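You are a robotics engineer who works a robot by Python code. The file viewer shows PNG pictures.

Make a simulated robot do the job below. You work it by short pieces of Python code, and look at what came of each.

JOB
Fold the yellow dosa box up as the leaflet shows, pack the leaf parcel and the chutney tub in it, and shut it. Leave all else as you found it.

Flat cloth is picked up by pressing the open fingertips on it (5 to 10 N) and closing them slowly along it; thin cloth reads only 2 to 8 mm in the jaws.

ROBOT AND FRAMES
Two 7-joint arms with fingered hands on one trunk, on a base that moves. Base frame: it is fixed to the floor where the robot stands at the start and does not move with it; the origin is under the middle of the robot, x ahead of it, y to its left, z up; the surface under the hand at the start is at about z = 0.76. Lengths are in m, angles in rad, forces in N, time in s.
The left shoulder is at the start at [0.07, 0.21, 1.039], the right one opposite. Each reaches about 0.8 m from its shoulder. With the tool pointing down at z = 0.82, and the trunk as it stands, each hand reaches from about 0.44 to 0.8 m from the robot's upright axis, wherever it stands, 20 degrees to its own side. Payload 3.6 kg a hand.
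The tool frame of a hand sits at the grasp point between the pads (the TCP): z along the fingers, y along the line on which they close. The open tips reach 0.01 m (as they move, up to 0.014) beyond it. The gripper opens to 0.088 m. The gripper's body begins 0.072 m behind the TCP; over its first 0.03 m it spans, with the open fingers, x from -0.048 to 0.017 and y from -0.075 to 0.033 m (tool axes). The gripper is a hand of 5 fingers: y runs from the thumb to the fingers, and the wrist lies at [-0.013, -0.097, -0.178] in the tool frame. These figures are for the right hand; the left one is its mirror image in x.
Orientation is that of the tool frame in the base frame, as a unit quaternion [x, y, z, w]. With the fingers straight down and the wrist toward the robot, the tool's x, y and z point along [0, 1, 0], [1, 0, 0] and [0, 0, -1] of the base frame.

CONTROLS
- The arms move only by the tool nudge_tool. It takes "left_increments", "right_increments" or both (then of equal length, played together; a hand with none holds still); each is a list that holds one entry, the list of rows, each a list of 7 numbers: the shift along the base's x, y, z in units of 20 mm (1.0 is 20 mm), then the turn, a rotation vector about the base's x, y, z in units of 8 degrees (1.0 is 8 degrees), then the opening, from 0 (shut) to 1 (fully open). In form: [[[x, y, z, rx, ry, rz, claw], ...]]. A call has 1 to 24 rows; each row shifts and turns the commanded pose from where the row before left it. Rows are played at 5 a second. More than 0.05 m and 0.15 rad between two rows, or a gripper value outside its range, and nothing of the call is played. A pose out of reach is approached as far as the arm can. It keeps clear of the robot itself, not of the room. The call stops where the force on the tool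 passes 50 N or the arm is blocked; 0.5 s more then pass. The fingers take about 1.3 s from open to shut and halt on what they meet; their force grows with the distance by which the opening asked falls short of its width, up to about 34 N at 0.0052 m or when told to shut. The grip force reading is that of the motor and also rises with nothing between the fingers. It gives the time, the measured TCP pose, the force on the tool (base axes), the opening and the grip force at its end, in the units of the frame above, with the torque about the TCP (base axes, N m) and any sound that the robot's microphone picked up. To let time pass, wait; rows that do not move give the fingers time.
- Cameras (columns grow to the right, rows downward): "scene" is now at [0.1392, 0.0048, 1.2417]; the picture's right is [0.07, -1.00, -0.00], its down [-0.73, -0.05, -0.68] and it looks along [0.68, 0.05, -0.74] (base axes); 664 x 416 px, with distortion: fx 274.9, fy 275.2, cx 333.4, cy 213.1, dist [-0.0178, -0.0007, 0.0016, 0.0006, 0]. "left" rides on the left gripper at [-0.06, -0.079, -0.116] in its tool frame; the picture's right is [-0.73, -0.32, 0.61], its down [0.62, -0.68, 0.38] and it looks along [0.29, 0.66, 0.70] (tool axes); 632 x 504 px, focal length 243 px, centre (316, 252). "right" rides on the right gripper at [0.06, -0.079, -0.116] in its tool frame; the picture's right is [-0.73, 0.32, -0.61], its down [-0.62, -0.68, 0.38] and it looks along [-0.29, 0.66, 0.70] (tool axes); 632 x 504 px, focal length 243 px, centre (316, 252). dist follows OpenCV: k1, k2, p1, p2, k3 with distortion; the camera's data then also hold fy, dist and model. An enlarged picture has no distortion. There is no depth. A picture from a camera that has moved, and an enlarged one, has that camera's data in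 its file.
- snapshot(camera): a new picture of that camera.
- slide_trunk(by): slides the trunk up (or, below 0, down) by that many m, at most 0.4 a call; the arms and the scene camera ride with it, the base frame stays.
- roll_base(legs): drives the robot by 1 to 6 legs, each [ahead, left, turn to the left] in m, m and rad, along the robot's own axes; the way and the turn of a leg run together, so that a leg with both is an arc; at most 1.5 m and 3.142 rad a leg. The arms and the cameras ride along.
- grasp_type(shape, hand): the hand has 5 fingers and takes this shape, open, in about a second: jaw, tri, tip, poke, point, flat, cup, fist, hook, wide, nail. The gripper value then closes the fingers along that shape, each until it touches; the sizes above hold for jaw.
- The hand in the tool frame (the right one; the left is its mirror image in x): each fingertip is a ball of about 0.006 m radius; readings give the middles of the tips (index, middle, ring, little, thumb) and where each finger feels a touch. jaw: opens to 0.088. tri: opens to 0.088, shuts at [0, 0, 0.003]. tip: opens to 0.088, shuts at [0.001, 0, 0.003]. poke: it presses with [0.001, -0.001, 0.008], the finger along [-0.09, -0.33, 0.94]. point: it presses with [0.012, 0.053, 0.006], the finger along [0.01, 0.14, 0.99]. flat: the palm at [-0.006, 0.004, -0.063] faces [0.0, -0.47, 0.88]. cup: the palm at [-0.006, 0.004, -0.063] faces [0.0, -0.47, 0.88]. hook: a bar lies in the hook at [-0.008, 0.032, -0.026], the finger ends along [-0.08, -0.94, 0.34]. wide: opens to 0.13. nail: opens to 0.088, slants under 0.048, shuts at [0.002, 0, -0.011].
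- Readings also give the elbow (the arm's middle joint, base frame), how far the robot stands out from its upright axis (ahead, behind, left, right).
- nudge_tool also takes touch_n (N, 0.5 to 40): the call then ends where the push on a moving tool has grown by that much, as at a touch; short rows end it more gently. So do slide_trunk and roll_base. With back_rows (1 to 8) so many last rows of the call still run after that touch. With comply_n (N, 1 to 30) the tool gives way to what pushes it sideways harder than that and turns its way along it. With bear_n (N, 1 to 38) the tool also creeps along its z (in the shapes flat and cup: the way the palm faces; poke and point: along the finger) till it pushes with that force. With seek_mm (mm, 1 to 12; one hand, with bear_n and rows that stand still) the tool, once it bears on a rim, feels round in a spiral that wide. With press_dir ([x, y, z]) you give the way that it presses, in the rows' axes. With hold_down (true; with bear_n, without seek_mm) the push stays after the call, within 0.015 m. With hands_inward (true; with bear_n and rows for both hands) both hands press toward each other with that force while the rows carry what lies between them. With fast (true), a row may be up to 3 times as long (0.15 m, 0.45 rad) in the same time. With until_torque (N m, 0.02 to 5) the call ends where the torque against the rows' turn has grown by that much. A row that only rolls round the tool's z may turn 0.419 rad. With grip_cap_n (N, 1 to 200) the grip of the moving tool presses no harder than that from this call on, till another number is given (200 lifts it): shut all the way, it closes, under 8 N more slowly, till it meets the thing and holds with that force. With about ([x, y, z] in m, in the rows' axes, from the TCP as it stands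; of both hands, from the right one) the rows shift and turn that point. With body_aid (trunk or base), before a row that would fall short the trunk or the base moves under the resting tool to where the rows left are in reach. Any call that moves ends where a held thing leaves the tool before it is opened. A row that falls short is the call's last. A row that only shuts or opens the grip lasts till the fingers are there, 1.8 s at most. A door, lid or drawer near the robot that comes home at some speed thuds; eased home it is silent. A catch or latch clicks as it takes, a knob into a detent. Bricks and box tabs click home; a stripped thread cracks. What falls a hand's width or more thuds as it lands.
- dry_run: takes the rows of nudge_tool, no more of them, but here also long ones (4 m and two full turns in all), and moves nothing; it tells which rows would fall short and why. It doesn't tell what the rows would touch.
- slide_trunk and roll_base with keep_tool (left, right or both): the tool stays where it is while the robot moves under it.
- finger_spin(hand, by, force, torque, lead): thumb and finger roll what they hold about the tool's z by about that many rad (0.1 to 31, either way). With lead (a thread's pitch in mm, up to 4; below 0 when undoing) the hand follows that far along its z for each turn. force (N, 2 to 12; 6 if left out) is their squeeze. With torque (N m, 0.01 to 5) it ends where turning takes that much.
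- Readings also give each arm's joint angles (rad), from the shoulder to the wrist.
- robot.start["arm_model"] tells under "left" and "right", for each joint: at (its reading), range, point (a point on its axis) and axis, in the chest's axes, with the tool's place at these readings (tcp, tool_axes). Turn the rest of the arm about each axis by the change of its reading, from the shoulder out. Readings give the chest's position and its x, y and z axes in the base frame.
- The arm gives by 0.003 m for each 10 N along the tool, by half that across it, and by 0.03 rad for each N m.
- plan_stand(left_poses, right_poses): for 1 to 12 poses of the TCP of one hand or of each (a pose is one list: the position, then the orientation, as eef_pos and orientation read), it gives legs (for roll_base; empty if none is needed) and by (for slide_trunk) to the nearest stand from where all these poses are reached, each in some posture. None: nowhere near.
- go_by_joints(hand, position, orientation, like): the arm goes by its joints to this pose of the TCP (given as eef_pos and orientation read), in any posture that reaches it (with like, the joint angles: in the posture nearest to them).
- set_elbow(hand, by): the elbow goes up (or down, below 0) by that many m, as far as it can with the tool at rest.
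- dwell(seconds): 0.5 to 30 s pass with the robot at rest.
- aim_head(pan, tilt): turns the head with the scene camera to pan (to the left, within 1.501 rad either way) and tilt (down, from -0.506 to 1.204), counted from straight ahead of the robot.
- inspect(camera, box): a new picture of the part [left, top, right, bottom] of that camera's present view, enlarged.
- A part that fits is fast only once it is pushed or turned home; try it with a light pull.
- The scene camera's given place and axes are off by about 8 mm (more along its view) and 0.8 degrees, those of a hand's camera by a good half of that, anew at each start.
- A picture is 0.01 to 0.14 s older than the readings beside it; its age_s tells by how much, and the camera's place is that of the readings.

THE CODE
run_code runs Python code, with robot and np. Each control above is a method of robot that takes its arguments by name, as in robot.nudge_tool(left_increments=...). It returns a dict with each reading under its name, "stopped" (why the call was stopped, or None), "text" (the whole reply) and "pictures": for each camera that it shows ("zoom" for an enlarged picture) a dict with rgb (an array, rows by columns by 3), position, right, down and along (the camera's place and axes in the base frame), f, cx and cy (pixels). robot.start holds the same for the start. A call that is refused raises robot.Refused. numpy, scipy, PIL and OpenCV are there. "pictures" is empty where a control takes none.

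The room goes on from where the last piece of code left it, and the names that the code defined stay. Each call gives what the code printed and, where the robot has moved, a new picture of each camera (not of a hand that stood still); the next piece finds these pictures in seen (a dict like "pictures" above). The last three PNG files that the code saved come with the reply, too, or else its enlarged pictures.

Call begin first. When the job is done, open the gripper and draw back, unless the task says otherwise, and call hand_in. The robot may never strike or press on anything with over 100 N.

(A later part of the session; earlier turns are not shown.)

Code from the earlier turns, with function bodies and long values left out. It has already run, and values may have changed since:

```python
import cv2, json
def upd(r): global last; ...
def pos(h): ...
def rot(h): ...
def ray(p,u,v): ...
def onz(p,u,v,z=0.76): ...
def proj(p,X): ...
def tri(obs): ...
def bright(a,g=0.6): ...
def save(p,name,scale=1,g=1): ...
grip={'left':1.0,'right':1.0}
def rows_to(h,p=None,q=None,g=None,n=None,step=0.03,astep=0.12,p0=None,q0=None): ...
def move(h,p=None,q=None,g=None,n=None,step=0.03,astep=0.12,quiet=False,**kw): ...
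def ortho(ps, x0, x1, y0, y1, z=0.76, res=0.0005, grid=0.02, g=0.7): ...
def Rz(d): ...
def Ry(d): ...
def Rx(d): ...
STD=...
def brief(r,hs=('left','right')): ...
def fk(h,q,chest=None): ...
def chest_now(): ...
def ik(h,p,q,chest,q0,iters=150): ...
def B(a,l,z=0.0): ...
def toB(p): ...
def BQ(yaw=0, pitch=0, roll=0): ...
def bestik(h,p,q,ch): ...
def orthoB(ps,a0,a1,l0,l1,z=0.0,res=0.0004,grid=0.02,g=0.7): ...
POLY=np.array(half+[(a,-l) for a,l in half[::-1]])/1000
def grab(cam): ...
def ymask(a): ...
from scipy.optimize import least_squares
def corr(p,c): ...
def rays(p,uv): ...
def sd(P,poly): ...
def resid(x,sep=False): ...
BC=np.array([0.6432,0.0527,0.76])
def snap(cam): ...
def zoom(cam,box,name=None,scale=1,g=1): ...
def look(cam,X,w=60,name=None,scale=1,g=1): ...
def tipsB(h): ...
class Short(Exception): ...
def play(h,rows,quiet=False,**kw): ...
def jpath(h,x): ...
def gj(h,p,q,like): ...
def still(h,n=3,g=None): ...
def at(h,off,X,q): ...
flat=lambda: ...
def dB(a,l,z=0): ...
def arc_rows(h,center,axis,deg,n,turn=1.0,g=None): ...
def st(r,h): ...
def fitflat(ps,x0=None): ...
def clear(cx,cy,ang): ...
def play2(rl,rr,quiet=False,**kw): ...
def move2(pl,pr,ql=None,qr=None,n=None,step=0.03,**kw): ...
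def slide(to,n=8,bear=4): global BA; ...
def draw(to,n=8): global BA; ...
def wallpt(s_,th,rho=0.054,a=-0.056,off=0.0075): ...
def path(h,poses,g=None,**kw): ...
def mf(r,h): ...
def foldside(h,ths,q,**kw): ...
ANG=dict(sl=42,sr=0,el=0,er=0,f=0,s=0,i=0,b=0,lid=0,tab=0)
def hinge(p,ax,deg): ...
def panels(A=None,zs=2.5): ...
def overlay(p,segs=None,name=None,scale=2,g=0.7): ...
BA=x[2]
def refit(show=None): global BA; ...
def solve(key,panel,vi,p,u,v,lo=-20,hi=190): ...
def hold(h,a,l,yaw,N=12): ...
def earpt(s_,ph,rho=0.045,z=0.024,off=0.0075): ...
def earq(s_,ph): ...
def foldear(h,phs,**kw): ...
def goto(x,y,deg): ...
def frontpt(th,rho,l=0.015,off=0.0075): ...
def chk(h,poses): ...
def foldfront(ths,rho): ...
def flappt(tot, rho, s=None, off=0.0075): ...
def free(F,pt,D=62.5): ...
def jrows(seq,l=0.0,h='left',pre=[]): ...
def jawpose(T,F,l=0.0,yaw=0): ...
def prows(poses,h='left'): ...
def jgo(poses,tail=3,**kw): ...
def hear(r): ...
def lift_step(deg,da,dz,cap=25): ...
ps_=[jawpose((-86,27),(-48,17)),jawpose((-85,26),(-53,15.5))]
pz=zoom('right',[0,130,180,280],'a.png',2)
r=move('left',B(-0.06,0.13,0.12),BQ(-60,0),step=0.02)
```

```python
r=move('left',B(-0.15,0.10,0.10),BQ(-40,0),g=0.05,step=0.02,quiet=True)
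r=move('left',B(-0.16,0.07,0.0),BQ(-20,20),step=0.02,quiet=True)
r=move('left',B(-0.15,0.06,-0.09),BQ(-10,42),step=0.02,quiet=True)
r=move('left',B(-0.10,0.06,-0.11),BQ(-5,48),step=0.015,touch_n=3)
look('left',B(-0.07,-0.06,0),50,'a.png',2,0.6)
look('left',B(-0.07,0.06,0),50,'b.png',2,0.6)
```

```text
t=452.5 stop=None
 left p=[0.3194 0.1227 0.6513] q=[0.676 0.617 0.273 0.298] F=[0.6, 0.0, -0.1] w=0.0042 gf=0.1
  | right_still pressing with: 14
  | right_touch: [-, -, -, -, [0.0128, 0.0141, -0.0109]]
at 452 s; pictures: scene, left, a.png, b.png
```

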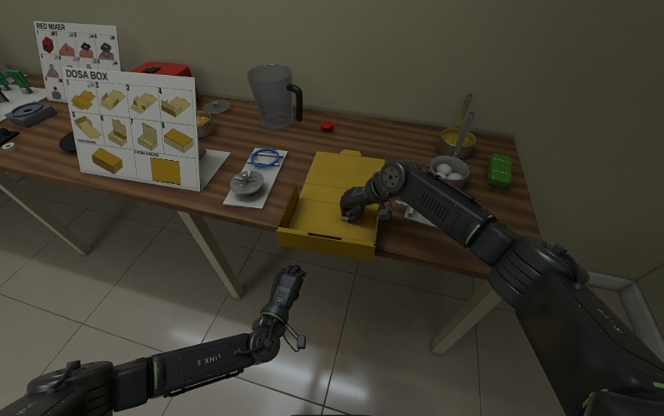

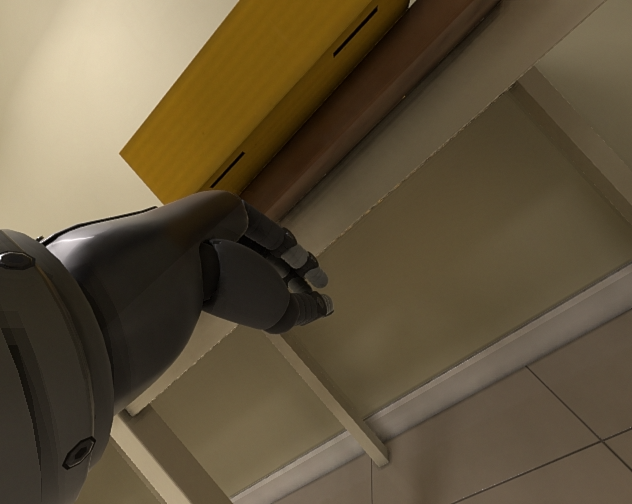

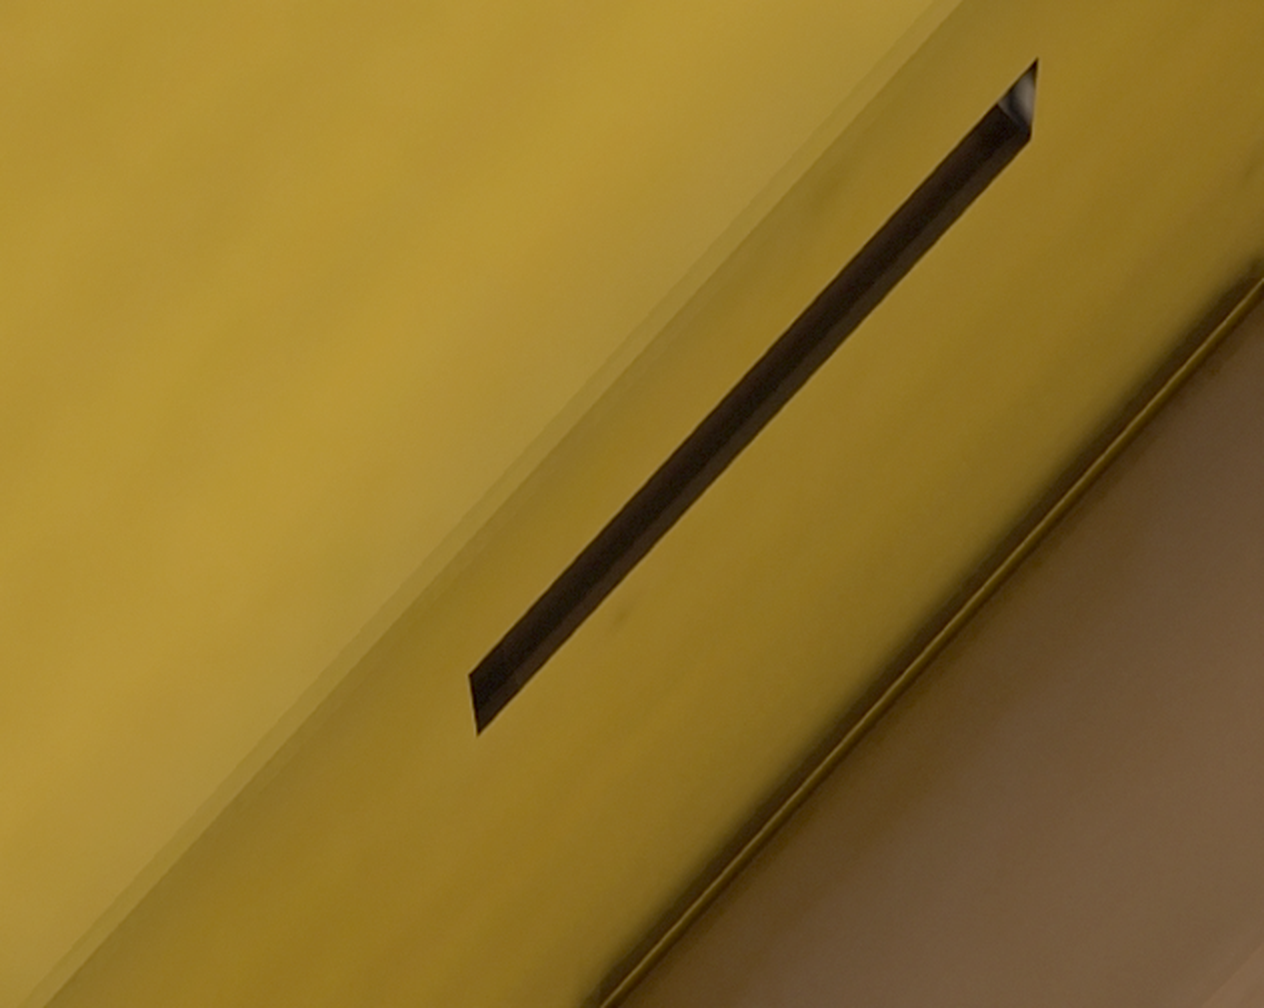

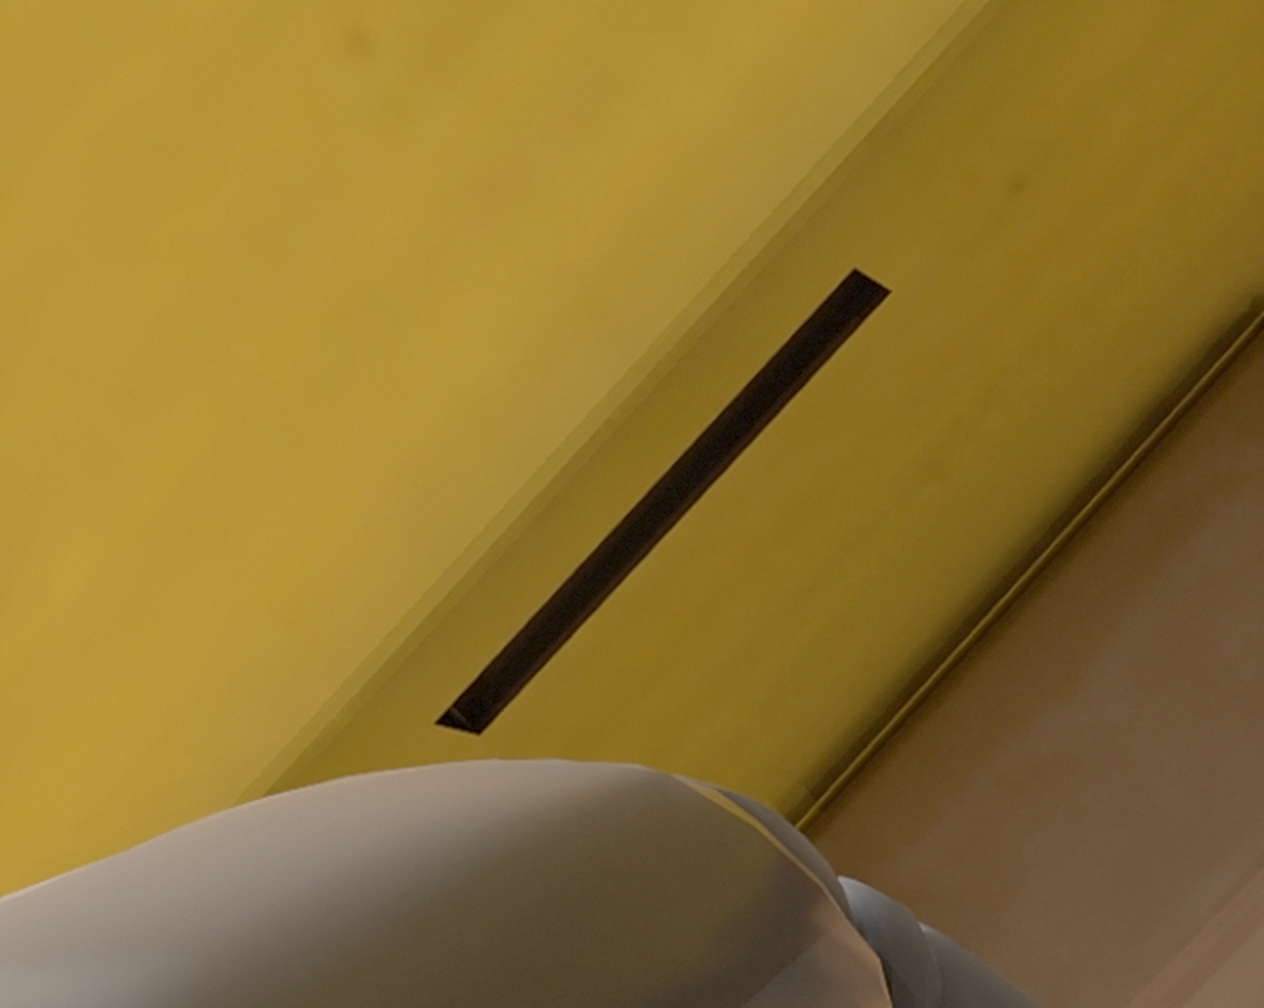

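```python
CAMO={'left':np.array([-0.06,-0.079,-0.116]),'right':np.array([0.06,-0.079,-0.116])}
q=BQ(-55,62)
p=at('left',CAMO['left'],B(-0.19,0.06,-0.20),q); print(toB(p),p)
rows=rows_to('left',p,q,step=0.02)
print(robot.dry_run(left_increments=[rows])['text'])
pl=snap('left')
print(tri([(pl,520,78)]*1+[(pl,520,78)]) if False else '')
for (u,v) in [(400,180),(480,115)]:
    o,d=ray(pl,u,v); print([ (o+d*(x_-o[0])/d[0]).round(3) for x_ in (0.40,0.42,0.44)])
```

```text
[-0.0608 -0.0199 -0.1847] [0.359  0.043  0.5773]
left hand would fall short: row 5, 6, 7, 8 (row 5: joint 7 at its end (1 is at the shoulder); short by 0.011 m and 0.07 rad; the last pose is in reach with the trunk moved by -0.15 m; with body_aid the robot looks for a place from which the rows are in reach)
left fingertips at the last pose, as now bent (base frame): [[0.358, 0.034, 0.583], [0.37, 0.042, 0.583], [0.381, 0.051, 0.584], [0.385, 0.065, 0.591], [0.358, 0.043, 0.568]]

[array([0.4  , 0.025, 0.671]), array([0.42 , 0.021, 0.671]), array([0.44 , 0.016, 0.672])]
[array([ 0.4  , -0.051,  0.667]), array([ 0.42 , -0.063,  0.667]), array([ 0.44 , -0.074,  0.667])]
at 452 s; pictures: scene
```

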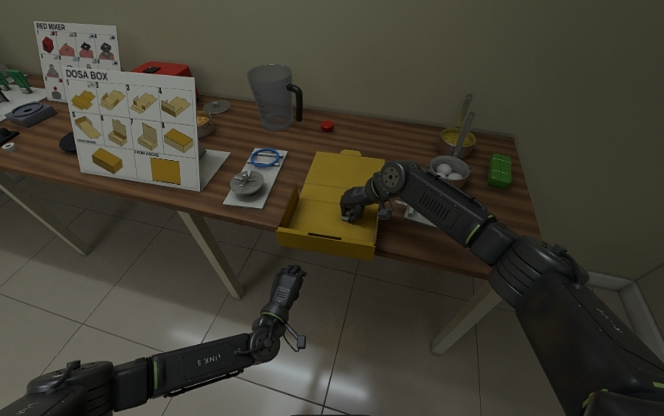

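```python
for yw,pt in [(-10,62),(0,62),(10,60)]:
    q=BQ(yw,pt); p=at('left',CAMO['left'],B(-0.19,0.02,-0.20),q)
    mid=pos('left')+[0,0,-0.07]
    rows=rows_to('left',mid,None,step=0.02); rows+=rows_to('left',p,q,step=0.02,p0=mid)
    t=robot.dry_run(left_increments=[rows])['text']; print(yw,p,t[:200])
    if t.startswith('every'): break
if t.startswith('every'):
    r=play('left',rows,touch_n=4)
    look('left',B(-0.07,-0.06,0),42,'a.png',2,0.45)
    look('left',B(-0.07,0.06,0),42,'b.png',2,0.45)
```

```text
-10 [0.3777 0.1177 0.5773] left hand would fall short: row 7 (row 7: joint 7 at its end (1 is at the shoulder); short by 0.009 m and 0.035 rad; the last pose is in reach with the trunk moved by -0.1 m; with body_aid the robot l
0 [0.3695 0.1429 0.5773] left hand would fall short: row 7 (row 7: the arm is stretched; short by 0.004 m and 0.017 rad; the last pose is in reach with the trunk moved by -0.1 m; with body_aid the robot looks for a place from
10 [0.3574 0.1663 0.5724] every row is in reach
left fingertips at the last pose, as now bent (base frame): [[0.365, 0.162, 0.578], [0.363, 0.176, 0.578], [0.359, 0.189, 0.58], [0.348, 0.2, 0.587], [0.356, 0.165, 0.563]]
t=458.1 stop=None
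 left p=[0.3569 0.167  0.5727] q=[0.557 0.662 0.381 0.325] F=[-0.1, 0.5, 0.1] w=0.0042 gf=0.0
  | right_still pressing with: 14
  | right_touch: [-, -, -, -, [0.0131, 0.0138, -0.0105]]
at 458 s; pictures: scene, left, a.png, b.png
```

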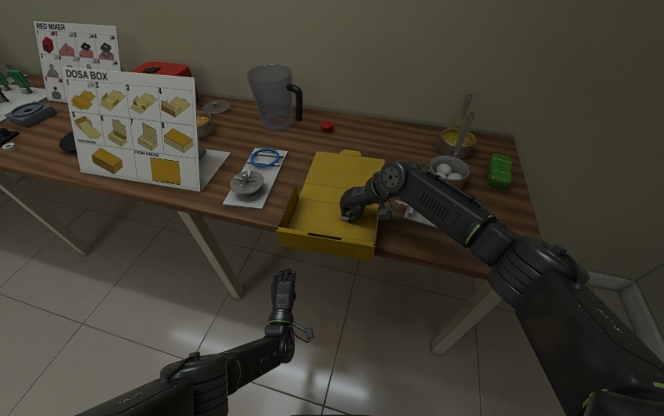

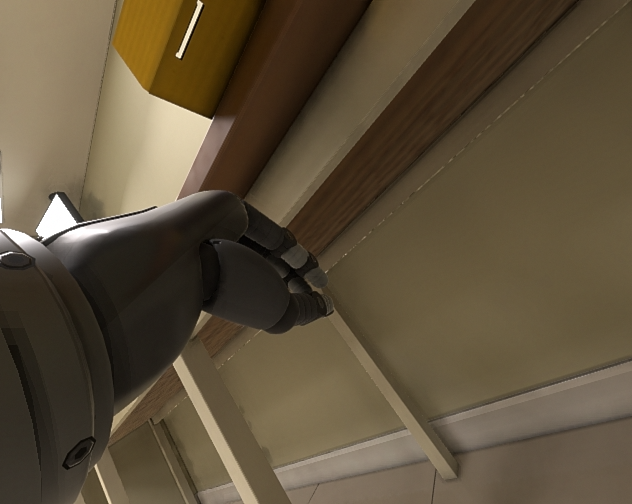

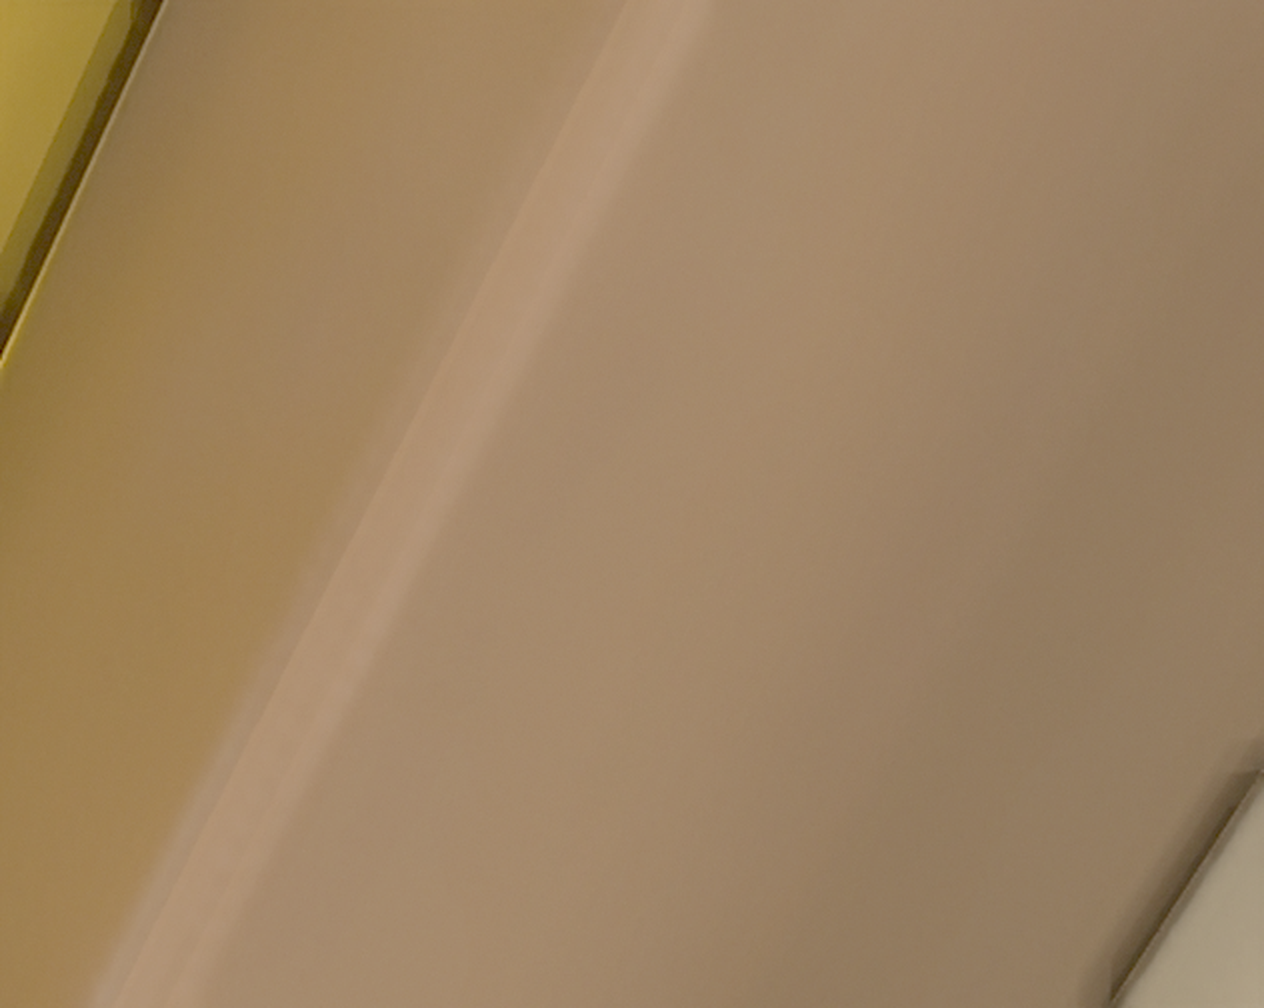

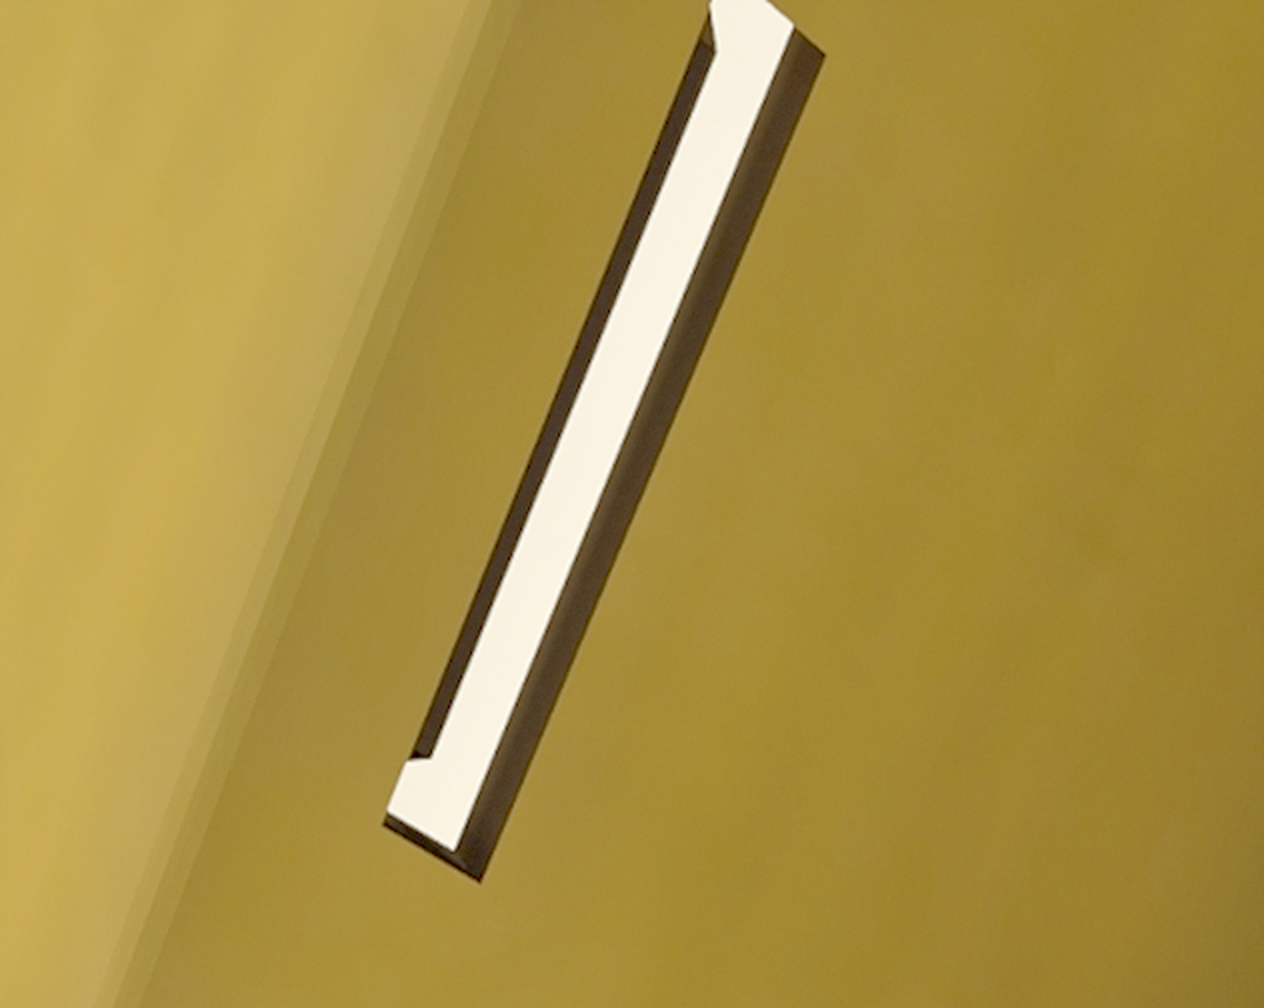

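```python
pb=look('left',B(-0.07,0.06,0),42)
def onB(p,u,v,z): return toB(onz(p,(u+0.5)/2-0.5,(v+0.5)/2-0.5,BC[2]+z))*1000
print('cam',toB(pb['position'])*1000)
for n_,uv in [('front lip',(383,823)),('back bottom',(481,882)),('back bottom far',(826,55)),('back top',(456,850)),('back top far',(793,25)),('tab',(430,756)),('tab far',(716,52)),('lip2',(407,762))]:
    print(n_,onB(pb,*uv,0.0).round(2))
pa=zoom('right',[0,130,180,280],'a.png',2,0.6)
print('cam',toB(pa['position'])*1000)
for n_,uv in [('back top near',(380,829)),('back top far',(865,355)),('far bottom',(847,374)),('tab near',(372,757)),('tab far',(790,366)),('shoulder near',(330,764)),('shoulder far',(818,313)),('sh',(295,795))]:
    print(n_,onB(pa,*uv,0.0025).round(2))
```

```text
cam [-189.3461   23.3273 -203.5152]
front lip [-74.81  77.44   0.  ]
back bottom [-70.07  77.5    0.  ]
back bottom far [-69.73  40.57   0.  ]
back top [-71.57  76.82   0.  ]
back top far [-71.35  40.53   0.  ]
tab [-74.02  73.81   0.  ]
tab far [-73.7   43.27   0.  ]
lip2 [-74.81  74.56   0.  ]
cam [ -36.9324 -114.5016  106.2408]
back top near [-69.15 -81.84   2.5 ]
back top far [-69.33 -45.02   2.5 ]
far bottom [-69.27 -46.85   2.5 ]
tab near [-71.47 -78.84   2.5 ]
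tab far [-71.53 -48.26   2.5 ]
shoulder near [-72.4 -79.9   2.5]
shoulder far [-72.54 -43.99   2.5 ]
sh [-72.44 -81.82   2.5 ]
at 458 s; pictures: a.png
```

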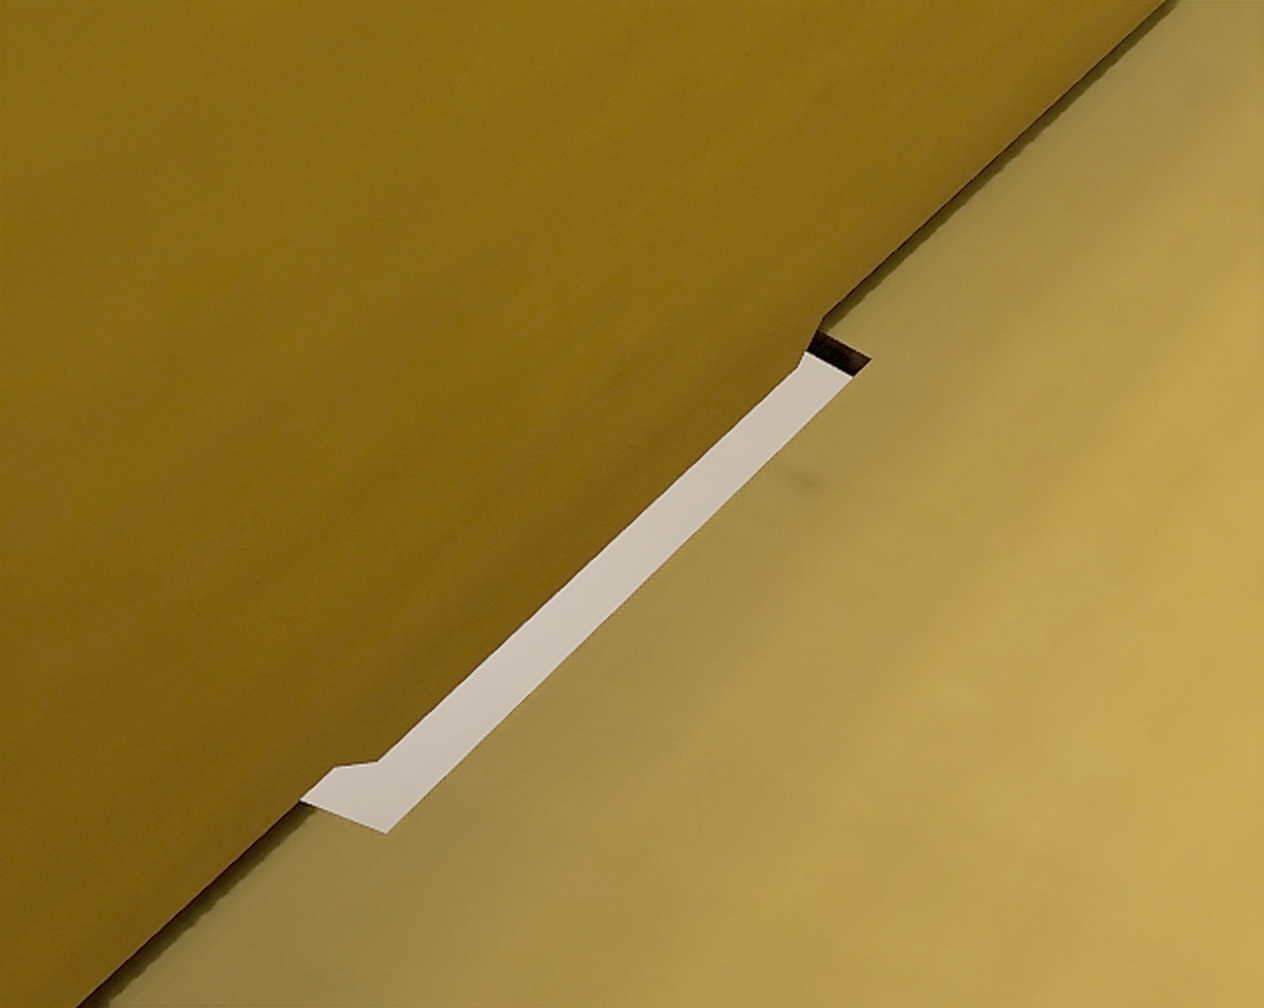

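```python
r=move('left',B(-0.13,0.07,-0.17),BQ(-5,48),step=0.02,quiet=True)
r=move('left',B(-0.15,0.06,-0.09),BQ(-10,42),step=0.02,quiet=True)
r=move('left',B(-0.15,0.04,0.0),BQ(-10,22),step=0.02,quiet=True)
r=move('left',B(-0.125,0.0,0.025),BQ(-5,22),step=0.02,quiet=True)
r=move('right',pos('right')+[0,0,0.02],step=0.01)
r=move('right',pos('right')+[0,0,0.11],quiet=True)
r=move('right',B(0.0,-0.15,0.16),BQ(65),quiet=True)
def fitlid(show=None):
    # pose from the flat lid and back wall only
    global BA
    z=look('scene',B(0.1,0,0),130); m=ymask(z['rgb']); cs,_=cv2.findContours(m,cv2.RETR_EXTERNAL,cv2.CHAIN_APPROX_NONE)
    cc=np.vstack([c[:,0] for c in cs if cv2.contourArea(c)>1500]).astype(float); d=rays(z,cc+0.7); o=z['position']
    X=o+d*((0.7643-o[2])/d[:,2])[:,None]; X=X[np.array([toB(x)[0] for x in X])>0.165][::2]
    f=lambda x: sd(Rz(-x[2]).apply(X-[x[0],x[1],0])[:,:2],POLY*1.0065)*1000
    x=np.array([BC[0],BC[1],BA])
    for fs in (8,2,0.7): x=least_squares(f,x,loss='cauchy',f_scale=fs,x_scale=[.003,.003,.5]).x
    print('fit',x,np.median(np.abs(f(x)))); BC[:2]=x[:2]; BA=x[2]
    if show: overlay(z,None,show)
fitlid('a.png'); print(tipsB('left'))
```

```text
t=466.5 stop=None
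 right p=[0.4601 0.0156 0.7669] q=[0.095 0.995 0.002 0.   ] F=[-0.8, -0.5, 0.7] w=0.0806 gf=0.0
fit [ 0.4192  0.0627 -0.1358] 0.48336886949265634
[[-117.03     -4.0518   25.5539]
 [-116.6353   10.4742   25.8523]
 [-113.8283   24.2657   28.3214]
 [-115.0813   36.5072   39.4584]
 [-132.1851    2.4103   19.295 ]]
at 469 s; pictures: scene, right, left, a.png
```

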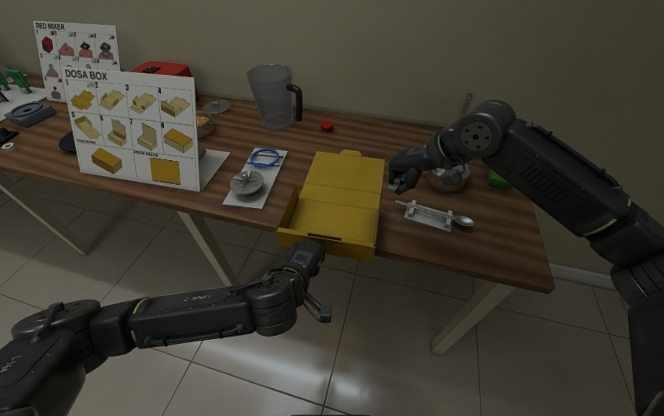

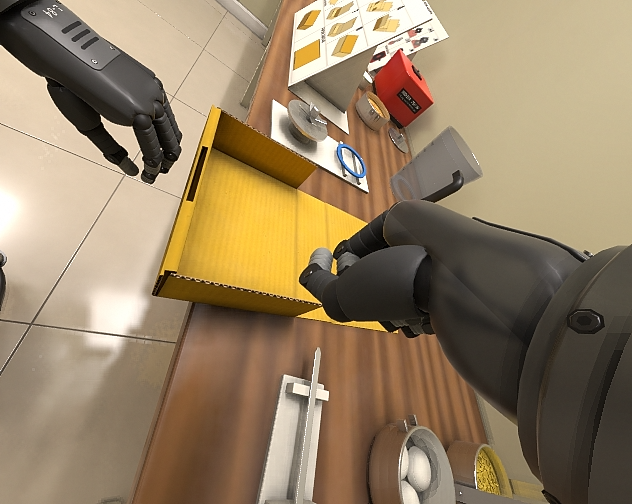

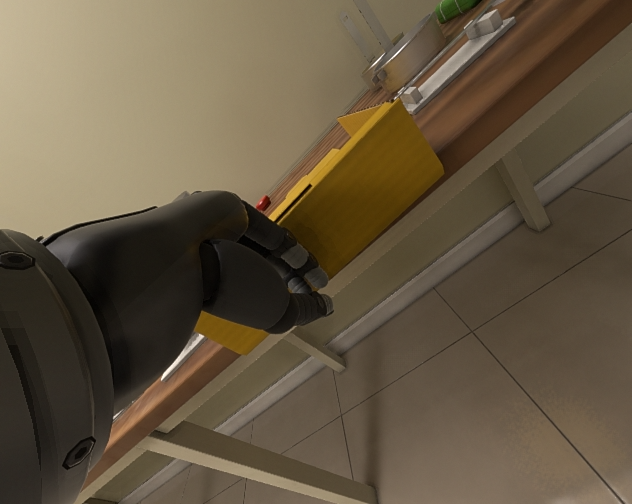

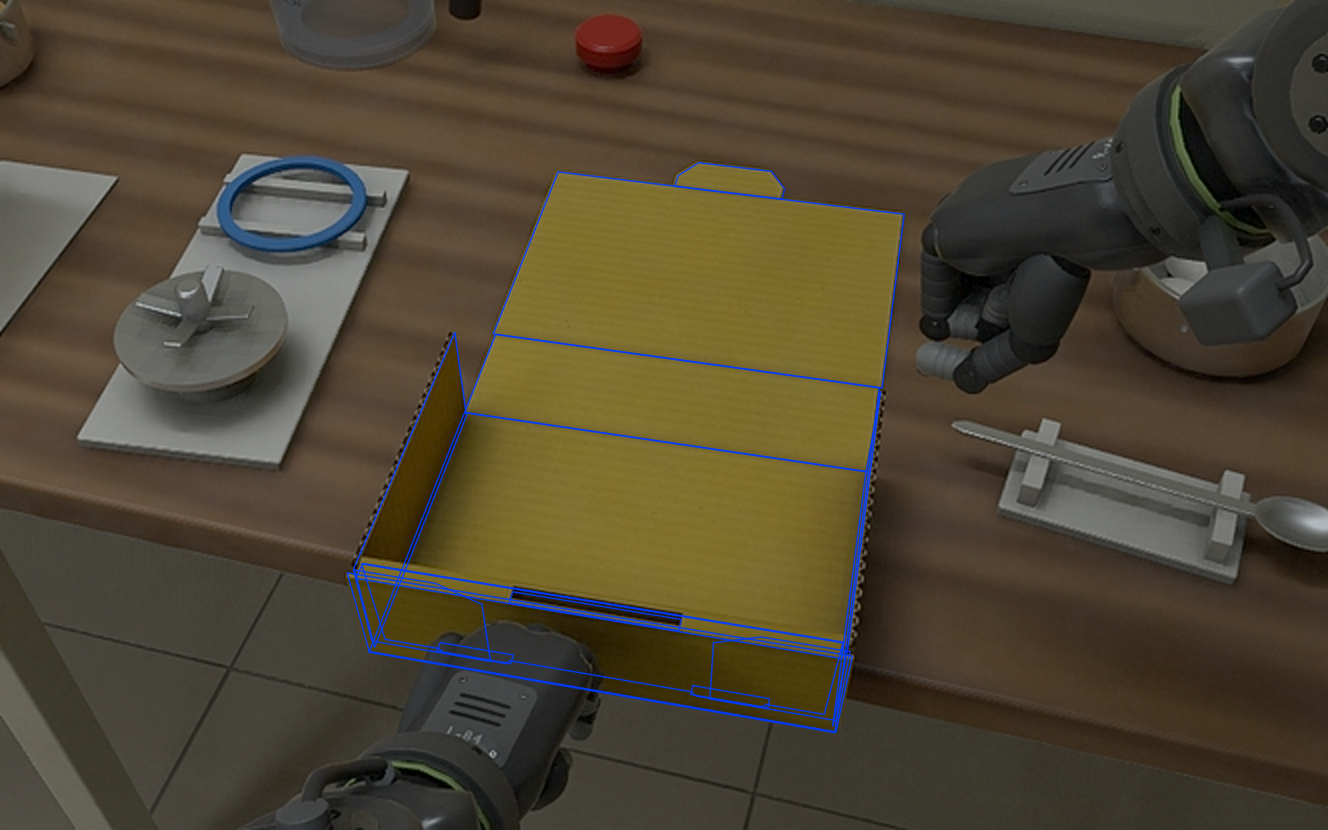

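```python
look('right',B(-0.076,-0.10,0.06),40,'a.png',2,0.8)
q=BQ(0,28)
r=move('left',B(-0.112,-0.009,0.022),q,step=0.01,quiet=True)
for d in (0.03,0.025,0.025):
    r=move('left',pos('left')+[d,0,0],step=0.008,quiet=True); BC[0]+=d*0.8; fitlid(); print(r['left_force'],r.get('left_touch'),tipsB('left')[1])
fitlid('b.png')
```

```text
fit [ 0.4451  0.0626 -0.4457] 0.4468483487302666
[-1.1, -0.5, -0.9] None [-99.9228  -0.4529  22.9022]
fit [ 0.4707  0.0609 -0.0485] 0.48876857081547875
[-0.5, -0.5, -0.4] None [-103.1229    1.2404   22.9022]
fit [0.4967 0.0599 0.1062] 0.48954654989930013
[-0.2, 0.1, -0.3] None [-101.8113    1.2803   23.8022]
fit [0.4966 0.0597 0.151 ] 0.5229995644718266
at 475 s; pictures: scene, left, a.png, b.png
```

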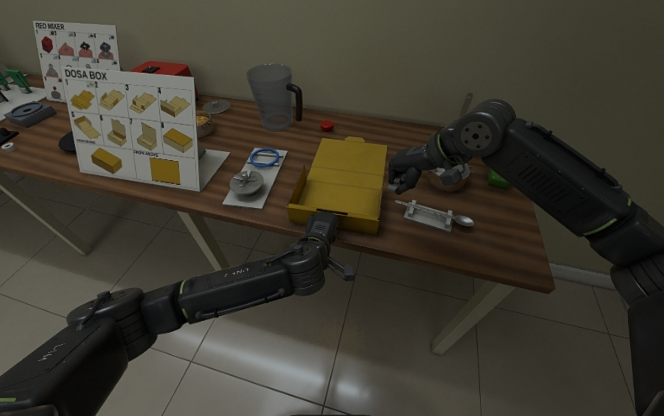

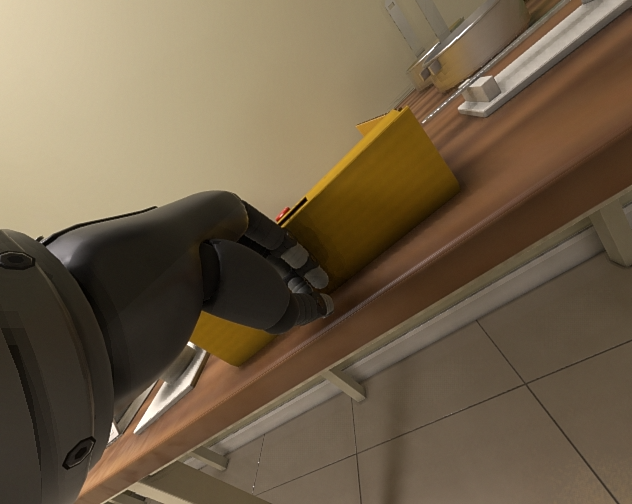

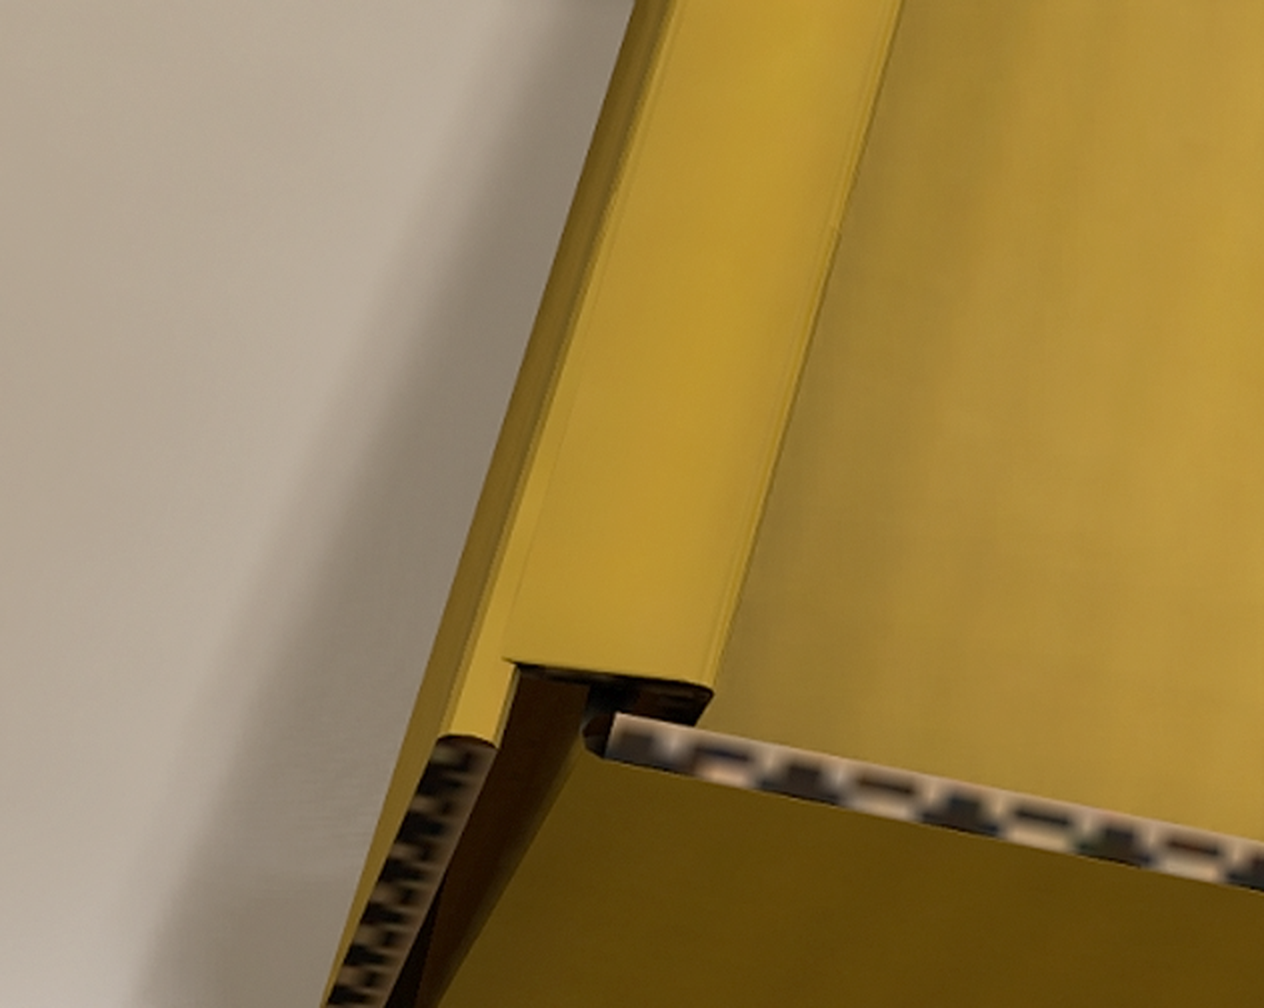

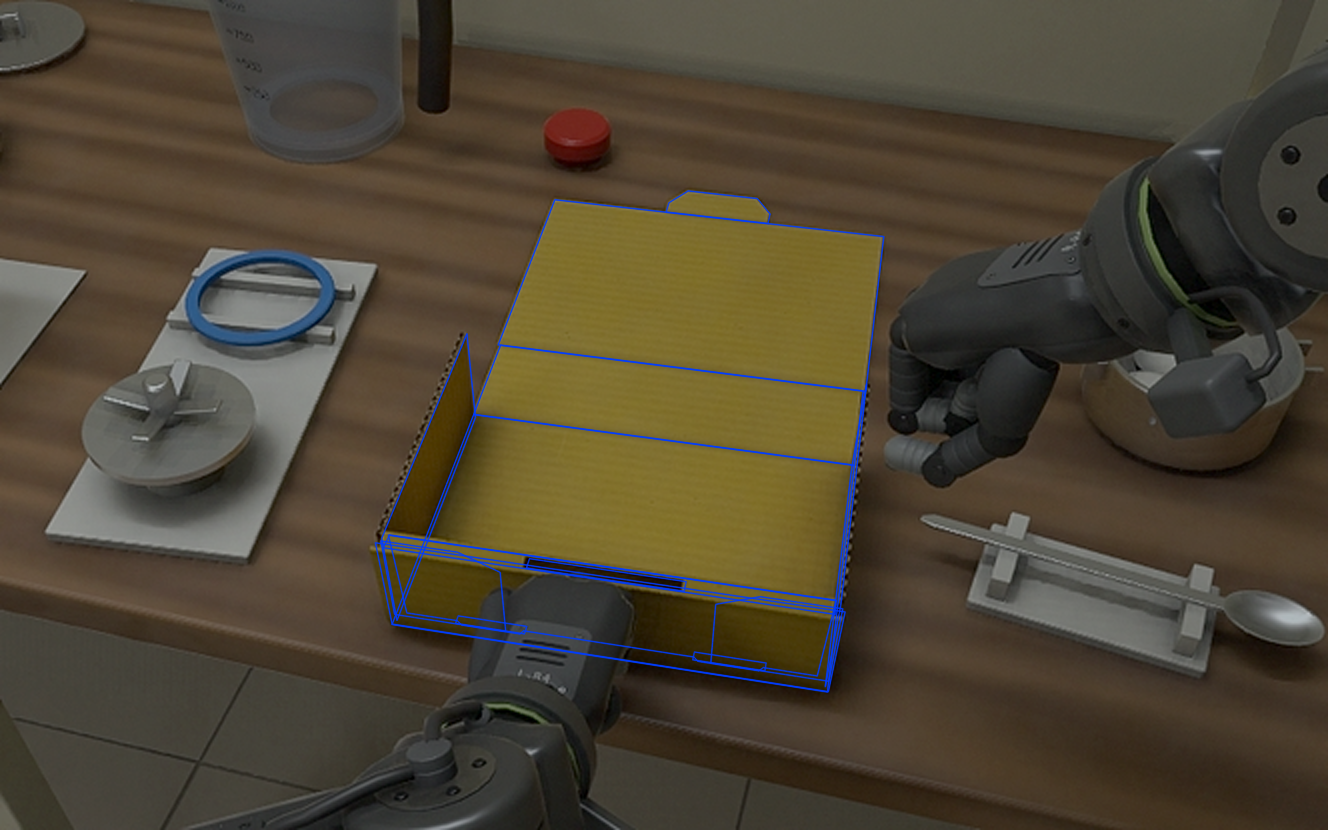

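```python
r=move('left',pos('left')+[-0.03,0,0.0],step=0.015,quiet=True)
r=move('left',B(-0.17,0.06,0.13),BQ(-15,5),step=0.02,quiet=True)
r=upd(robot.grasp_type(shape='fist',hand='left')); grip['left']=1.0
r=move('right',B(-0.10,-0.12,0.17),BQ(60),quiet=True)
goto(-0.05,-0.03,12)
fitlid()
r=move('right',B(0.05,-0.05,0.12),BQ(78),quiet=True)
r=move('right',B(0.05,-0.05,0.005),BQ(78),step=0.02,quiet=True)
FI={'left':np.array([-0.0132,0.0135,-0.0105]),'right':np.array([0.013,0.0138,-0.0105])}
q=BQ(-10,0)
r=move('left',at('left',FI['left'],B(-0.074,0.06,0.085),q),q,step=0.02,quiet=True)
r=move('left',at('left',FI['left'],B(-0.074,0.06,0.055),q),q,n=12,touch_n=2.5)
print(toB(pos('left')+rot('left').apply(r['left_touch'][4]))*1000 if r.get('left_touch') and r['left_touch'][4] else None)
pa0=look('right',B(-0.07,-0.06,0.002),80,'a.png',2,0.7)
look('left',B(-0.075,0.05,0.063),80,'b.png',2)
```

```text
None [-0.0487, -0.0295, 0.204] [-0.0458, -0.0282, 1.1082]
fit [ 0.4961  0.0614 -0.056 ] 0.7001117195047368
t=488.8 stop=stopped in row 11 (left hand): the force on the tool changed by as much as was asked; the commanded pose now lies on the row's line, as far along as the tool got
 left p=[0.4104 0.1366 0.8161] q=[ 0.767  0.641 -0.001  0.002] F=[0.6, 0.6, 1.3] w=0.0001 gf=0.0
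  | left_touch: [-, -, -, -, [-0.0167, 0.0136, -0.0106]]
  | stopped in row 11 (left hand): the force on the tool changed by as much as was asked; the commanded pose now lies on the row's line, as far along as the tool got
[-75.3773  56.3679  64.7927]
at 489 s; pictures: scene, right, left, a.png, b.png
```

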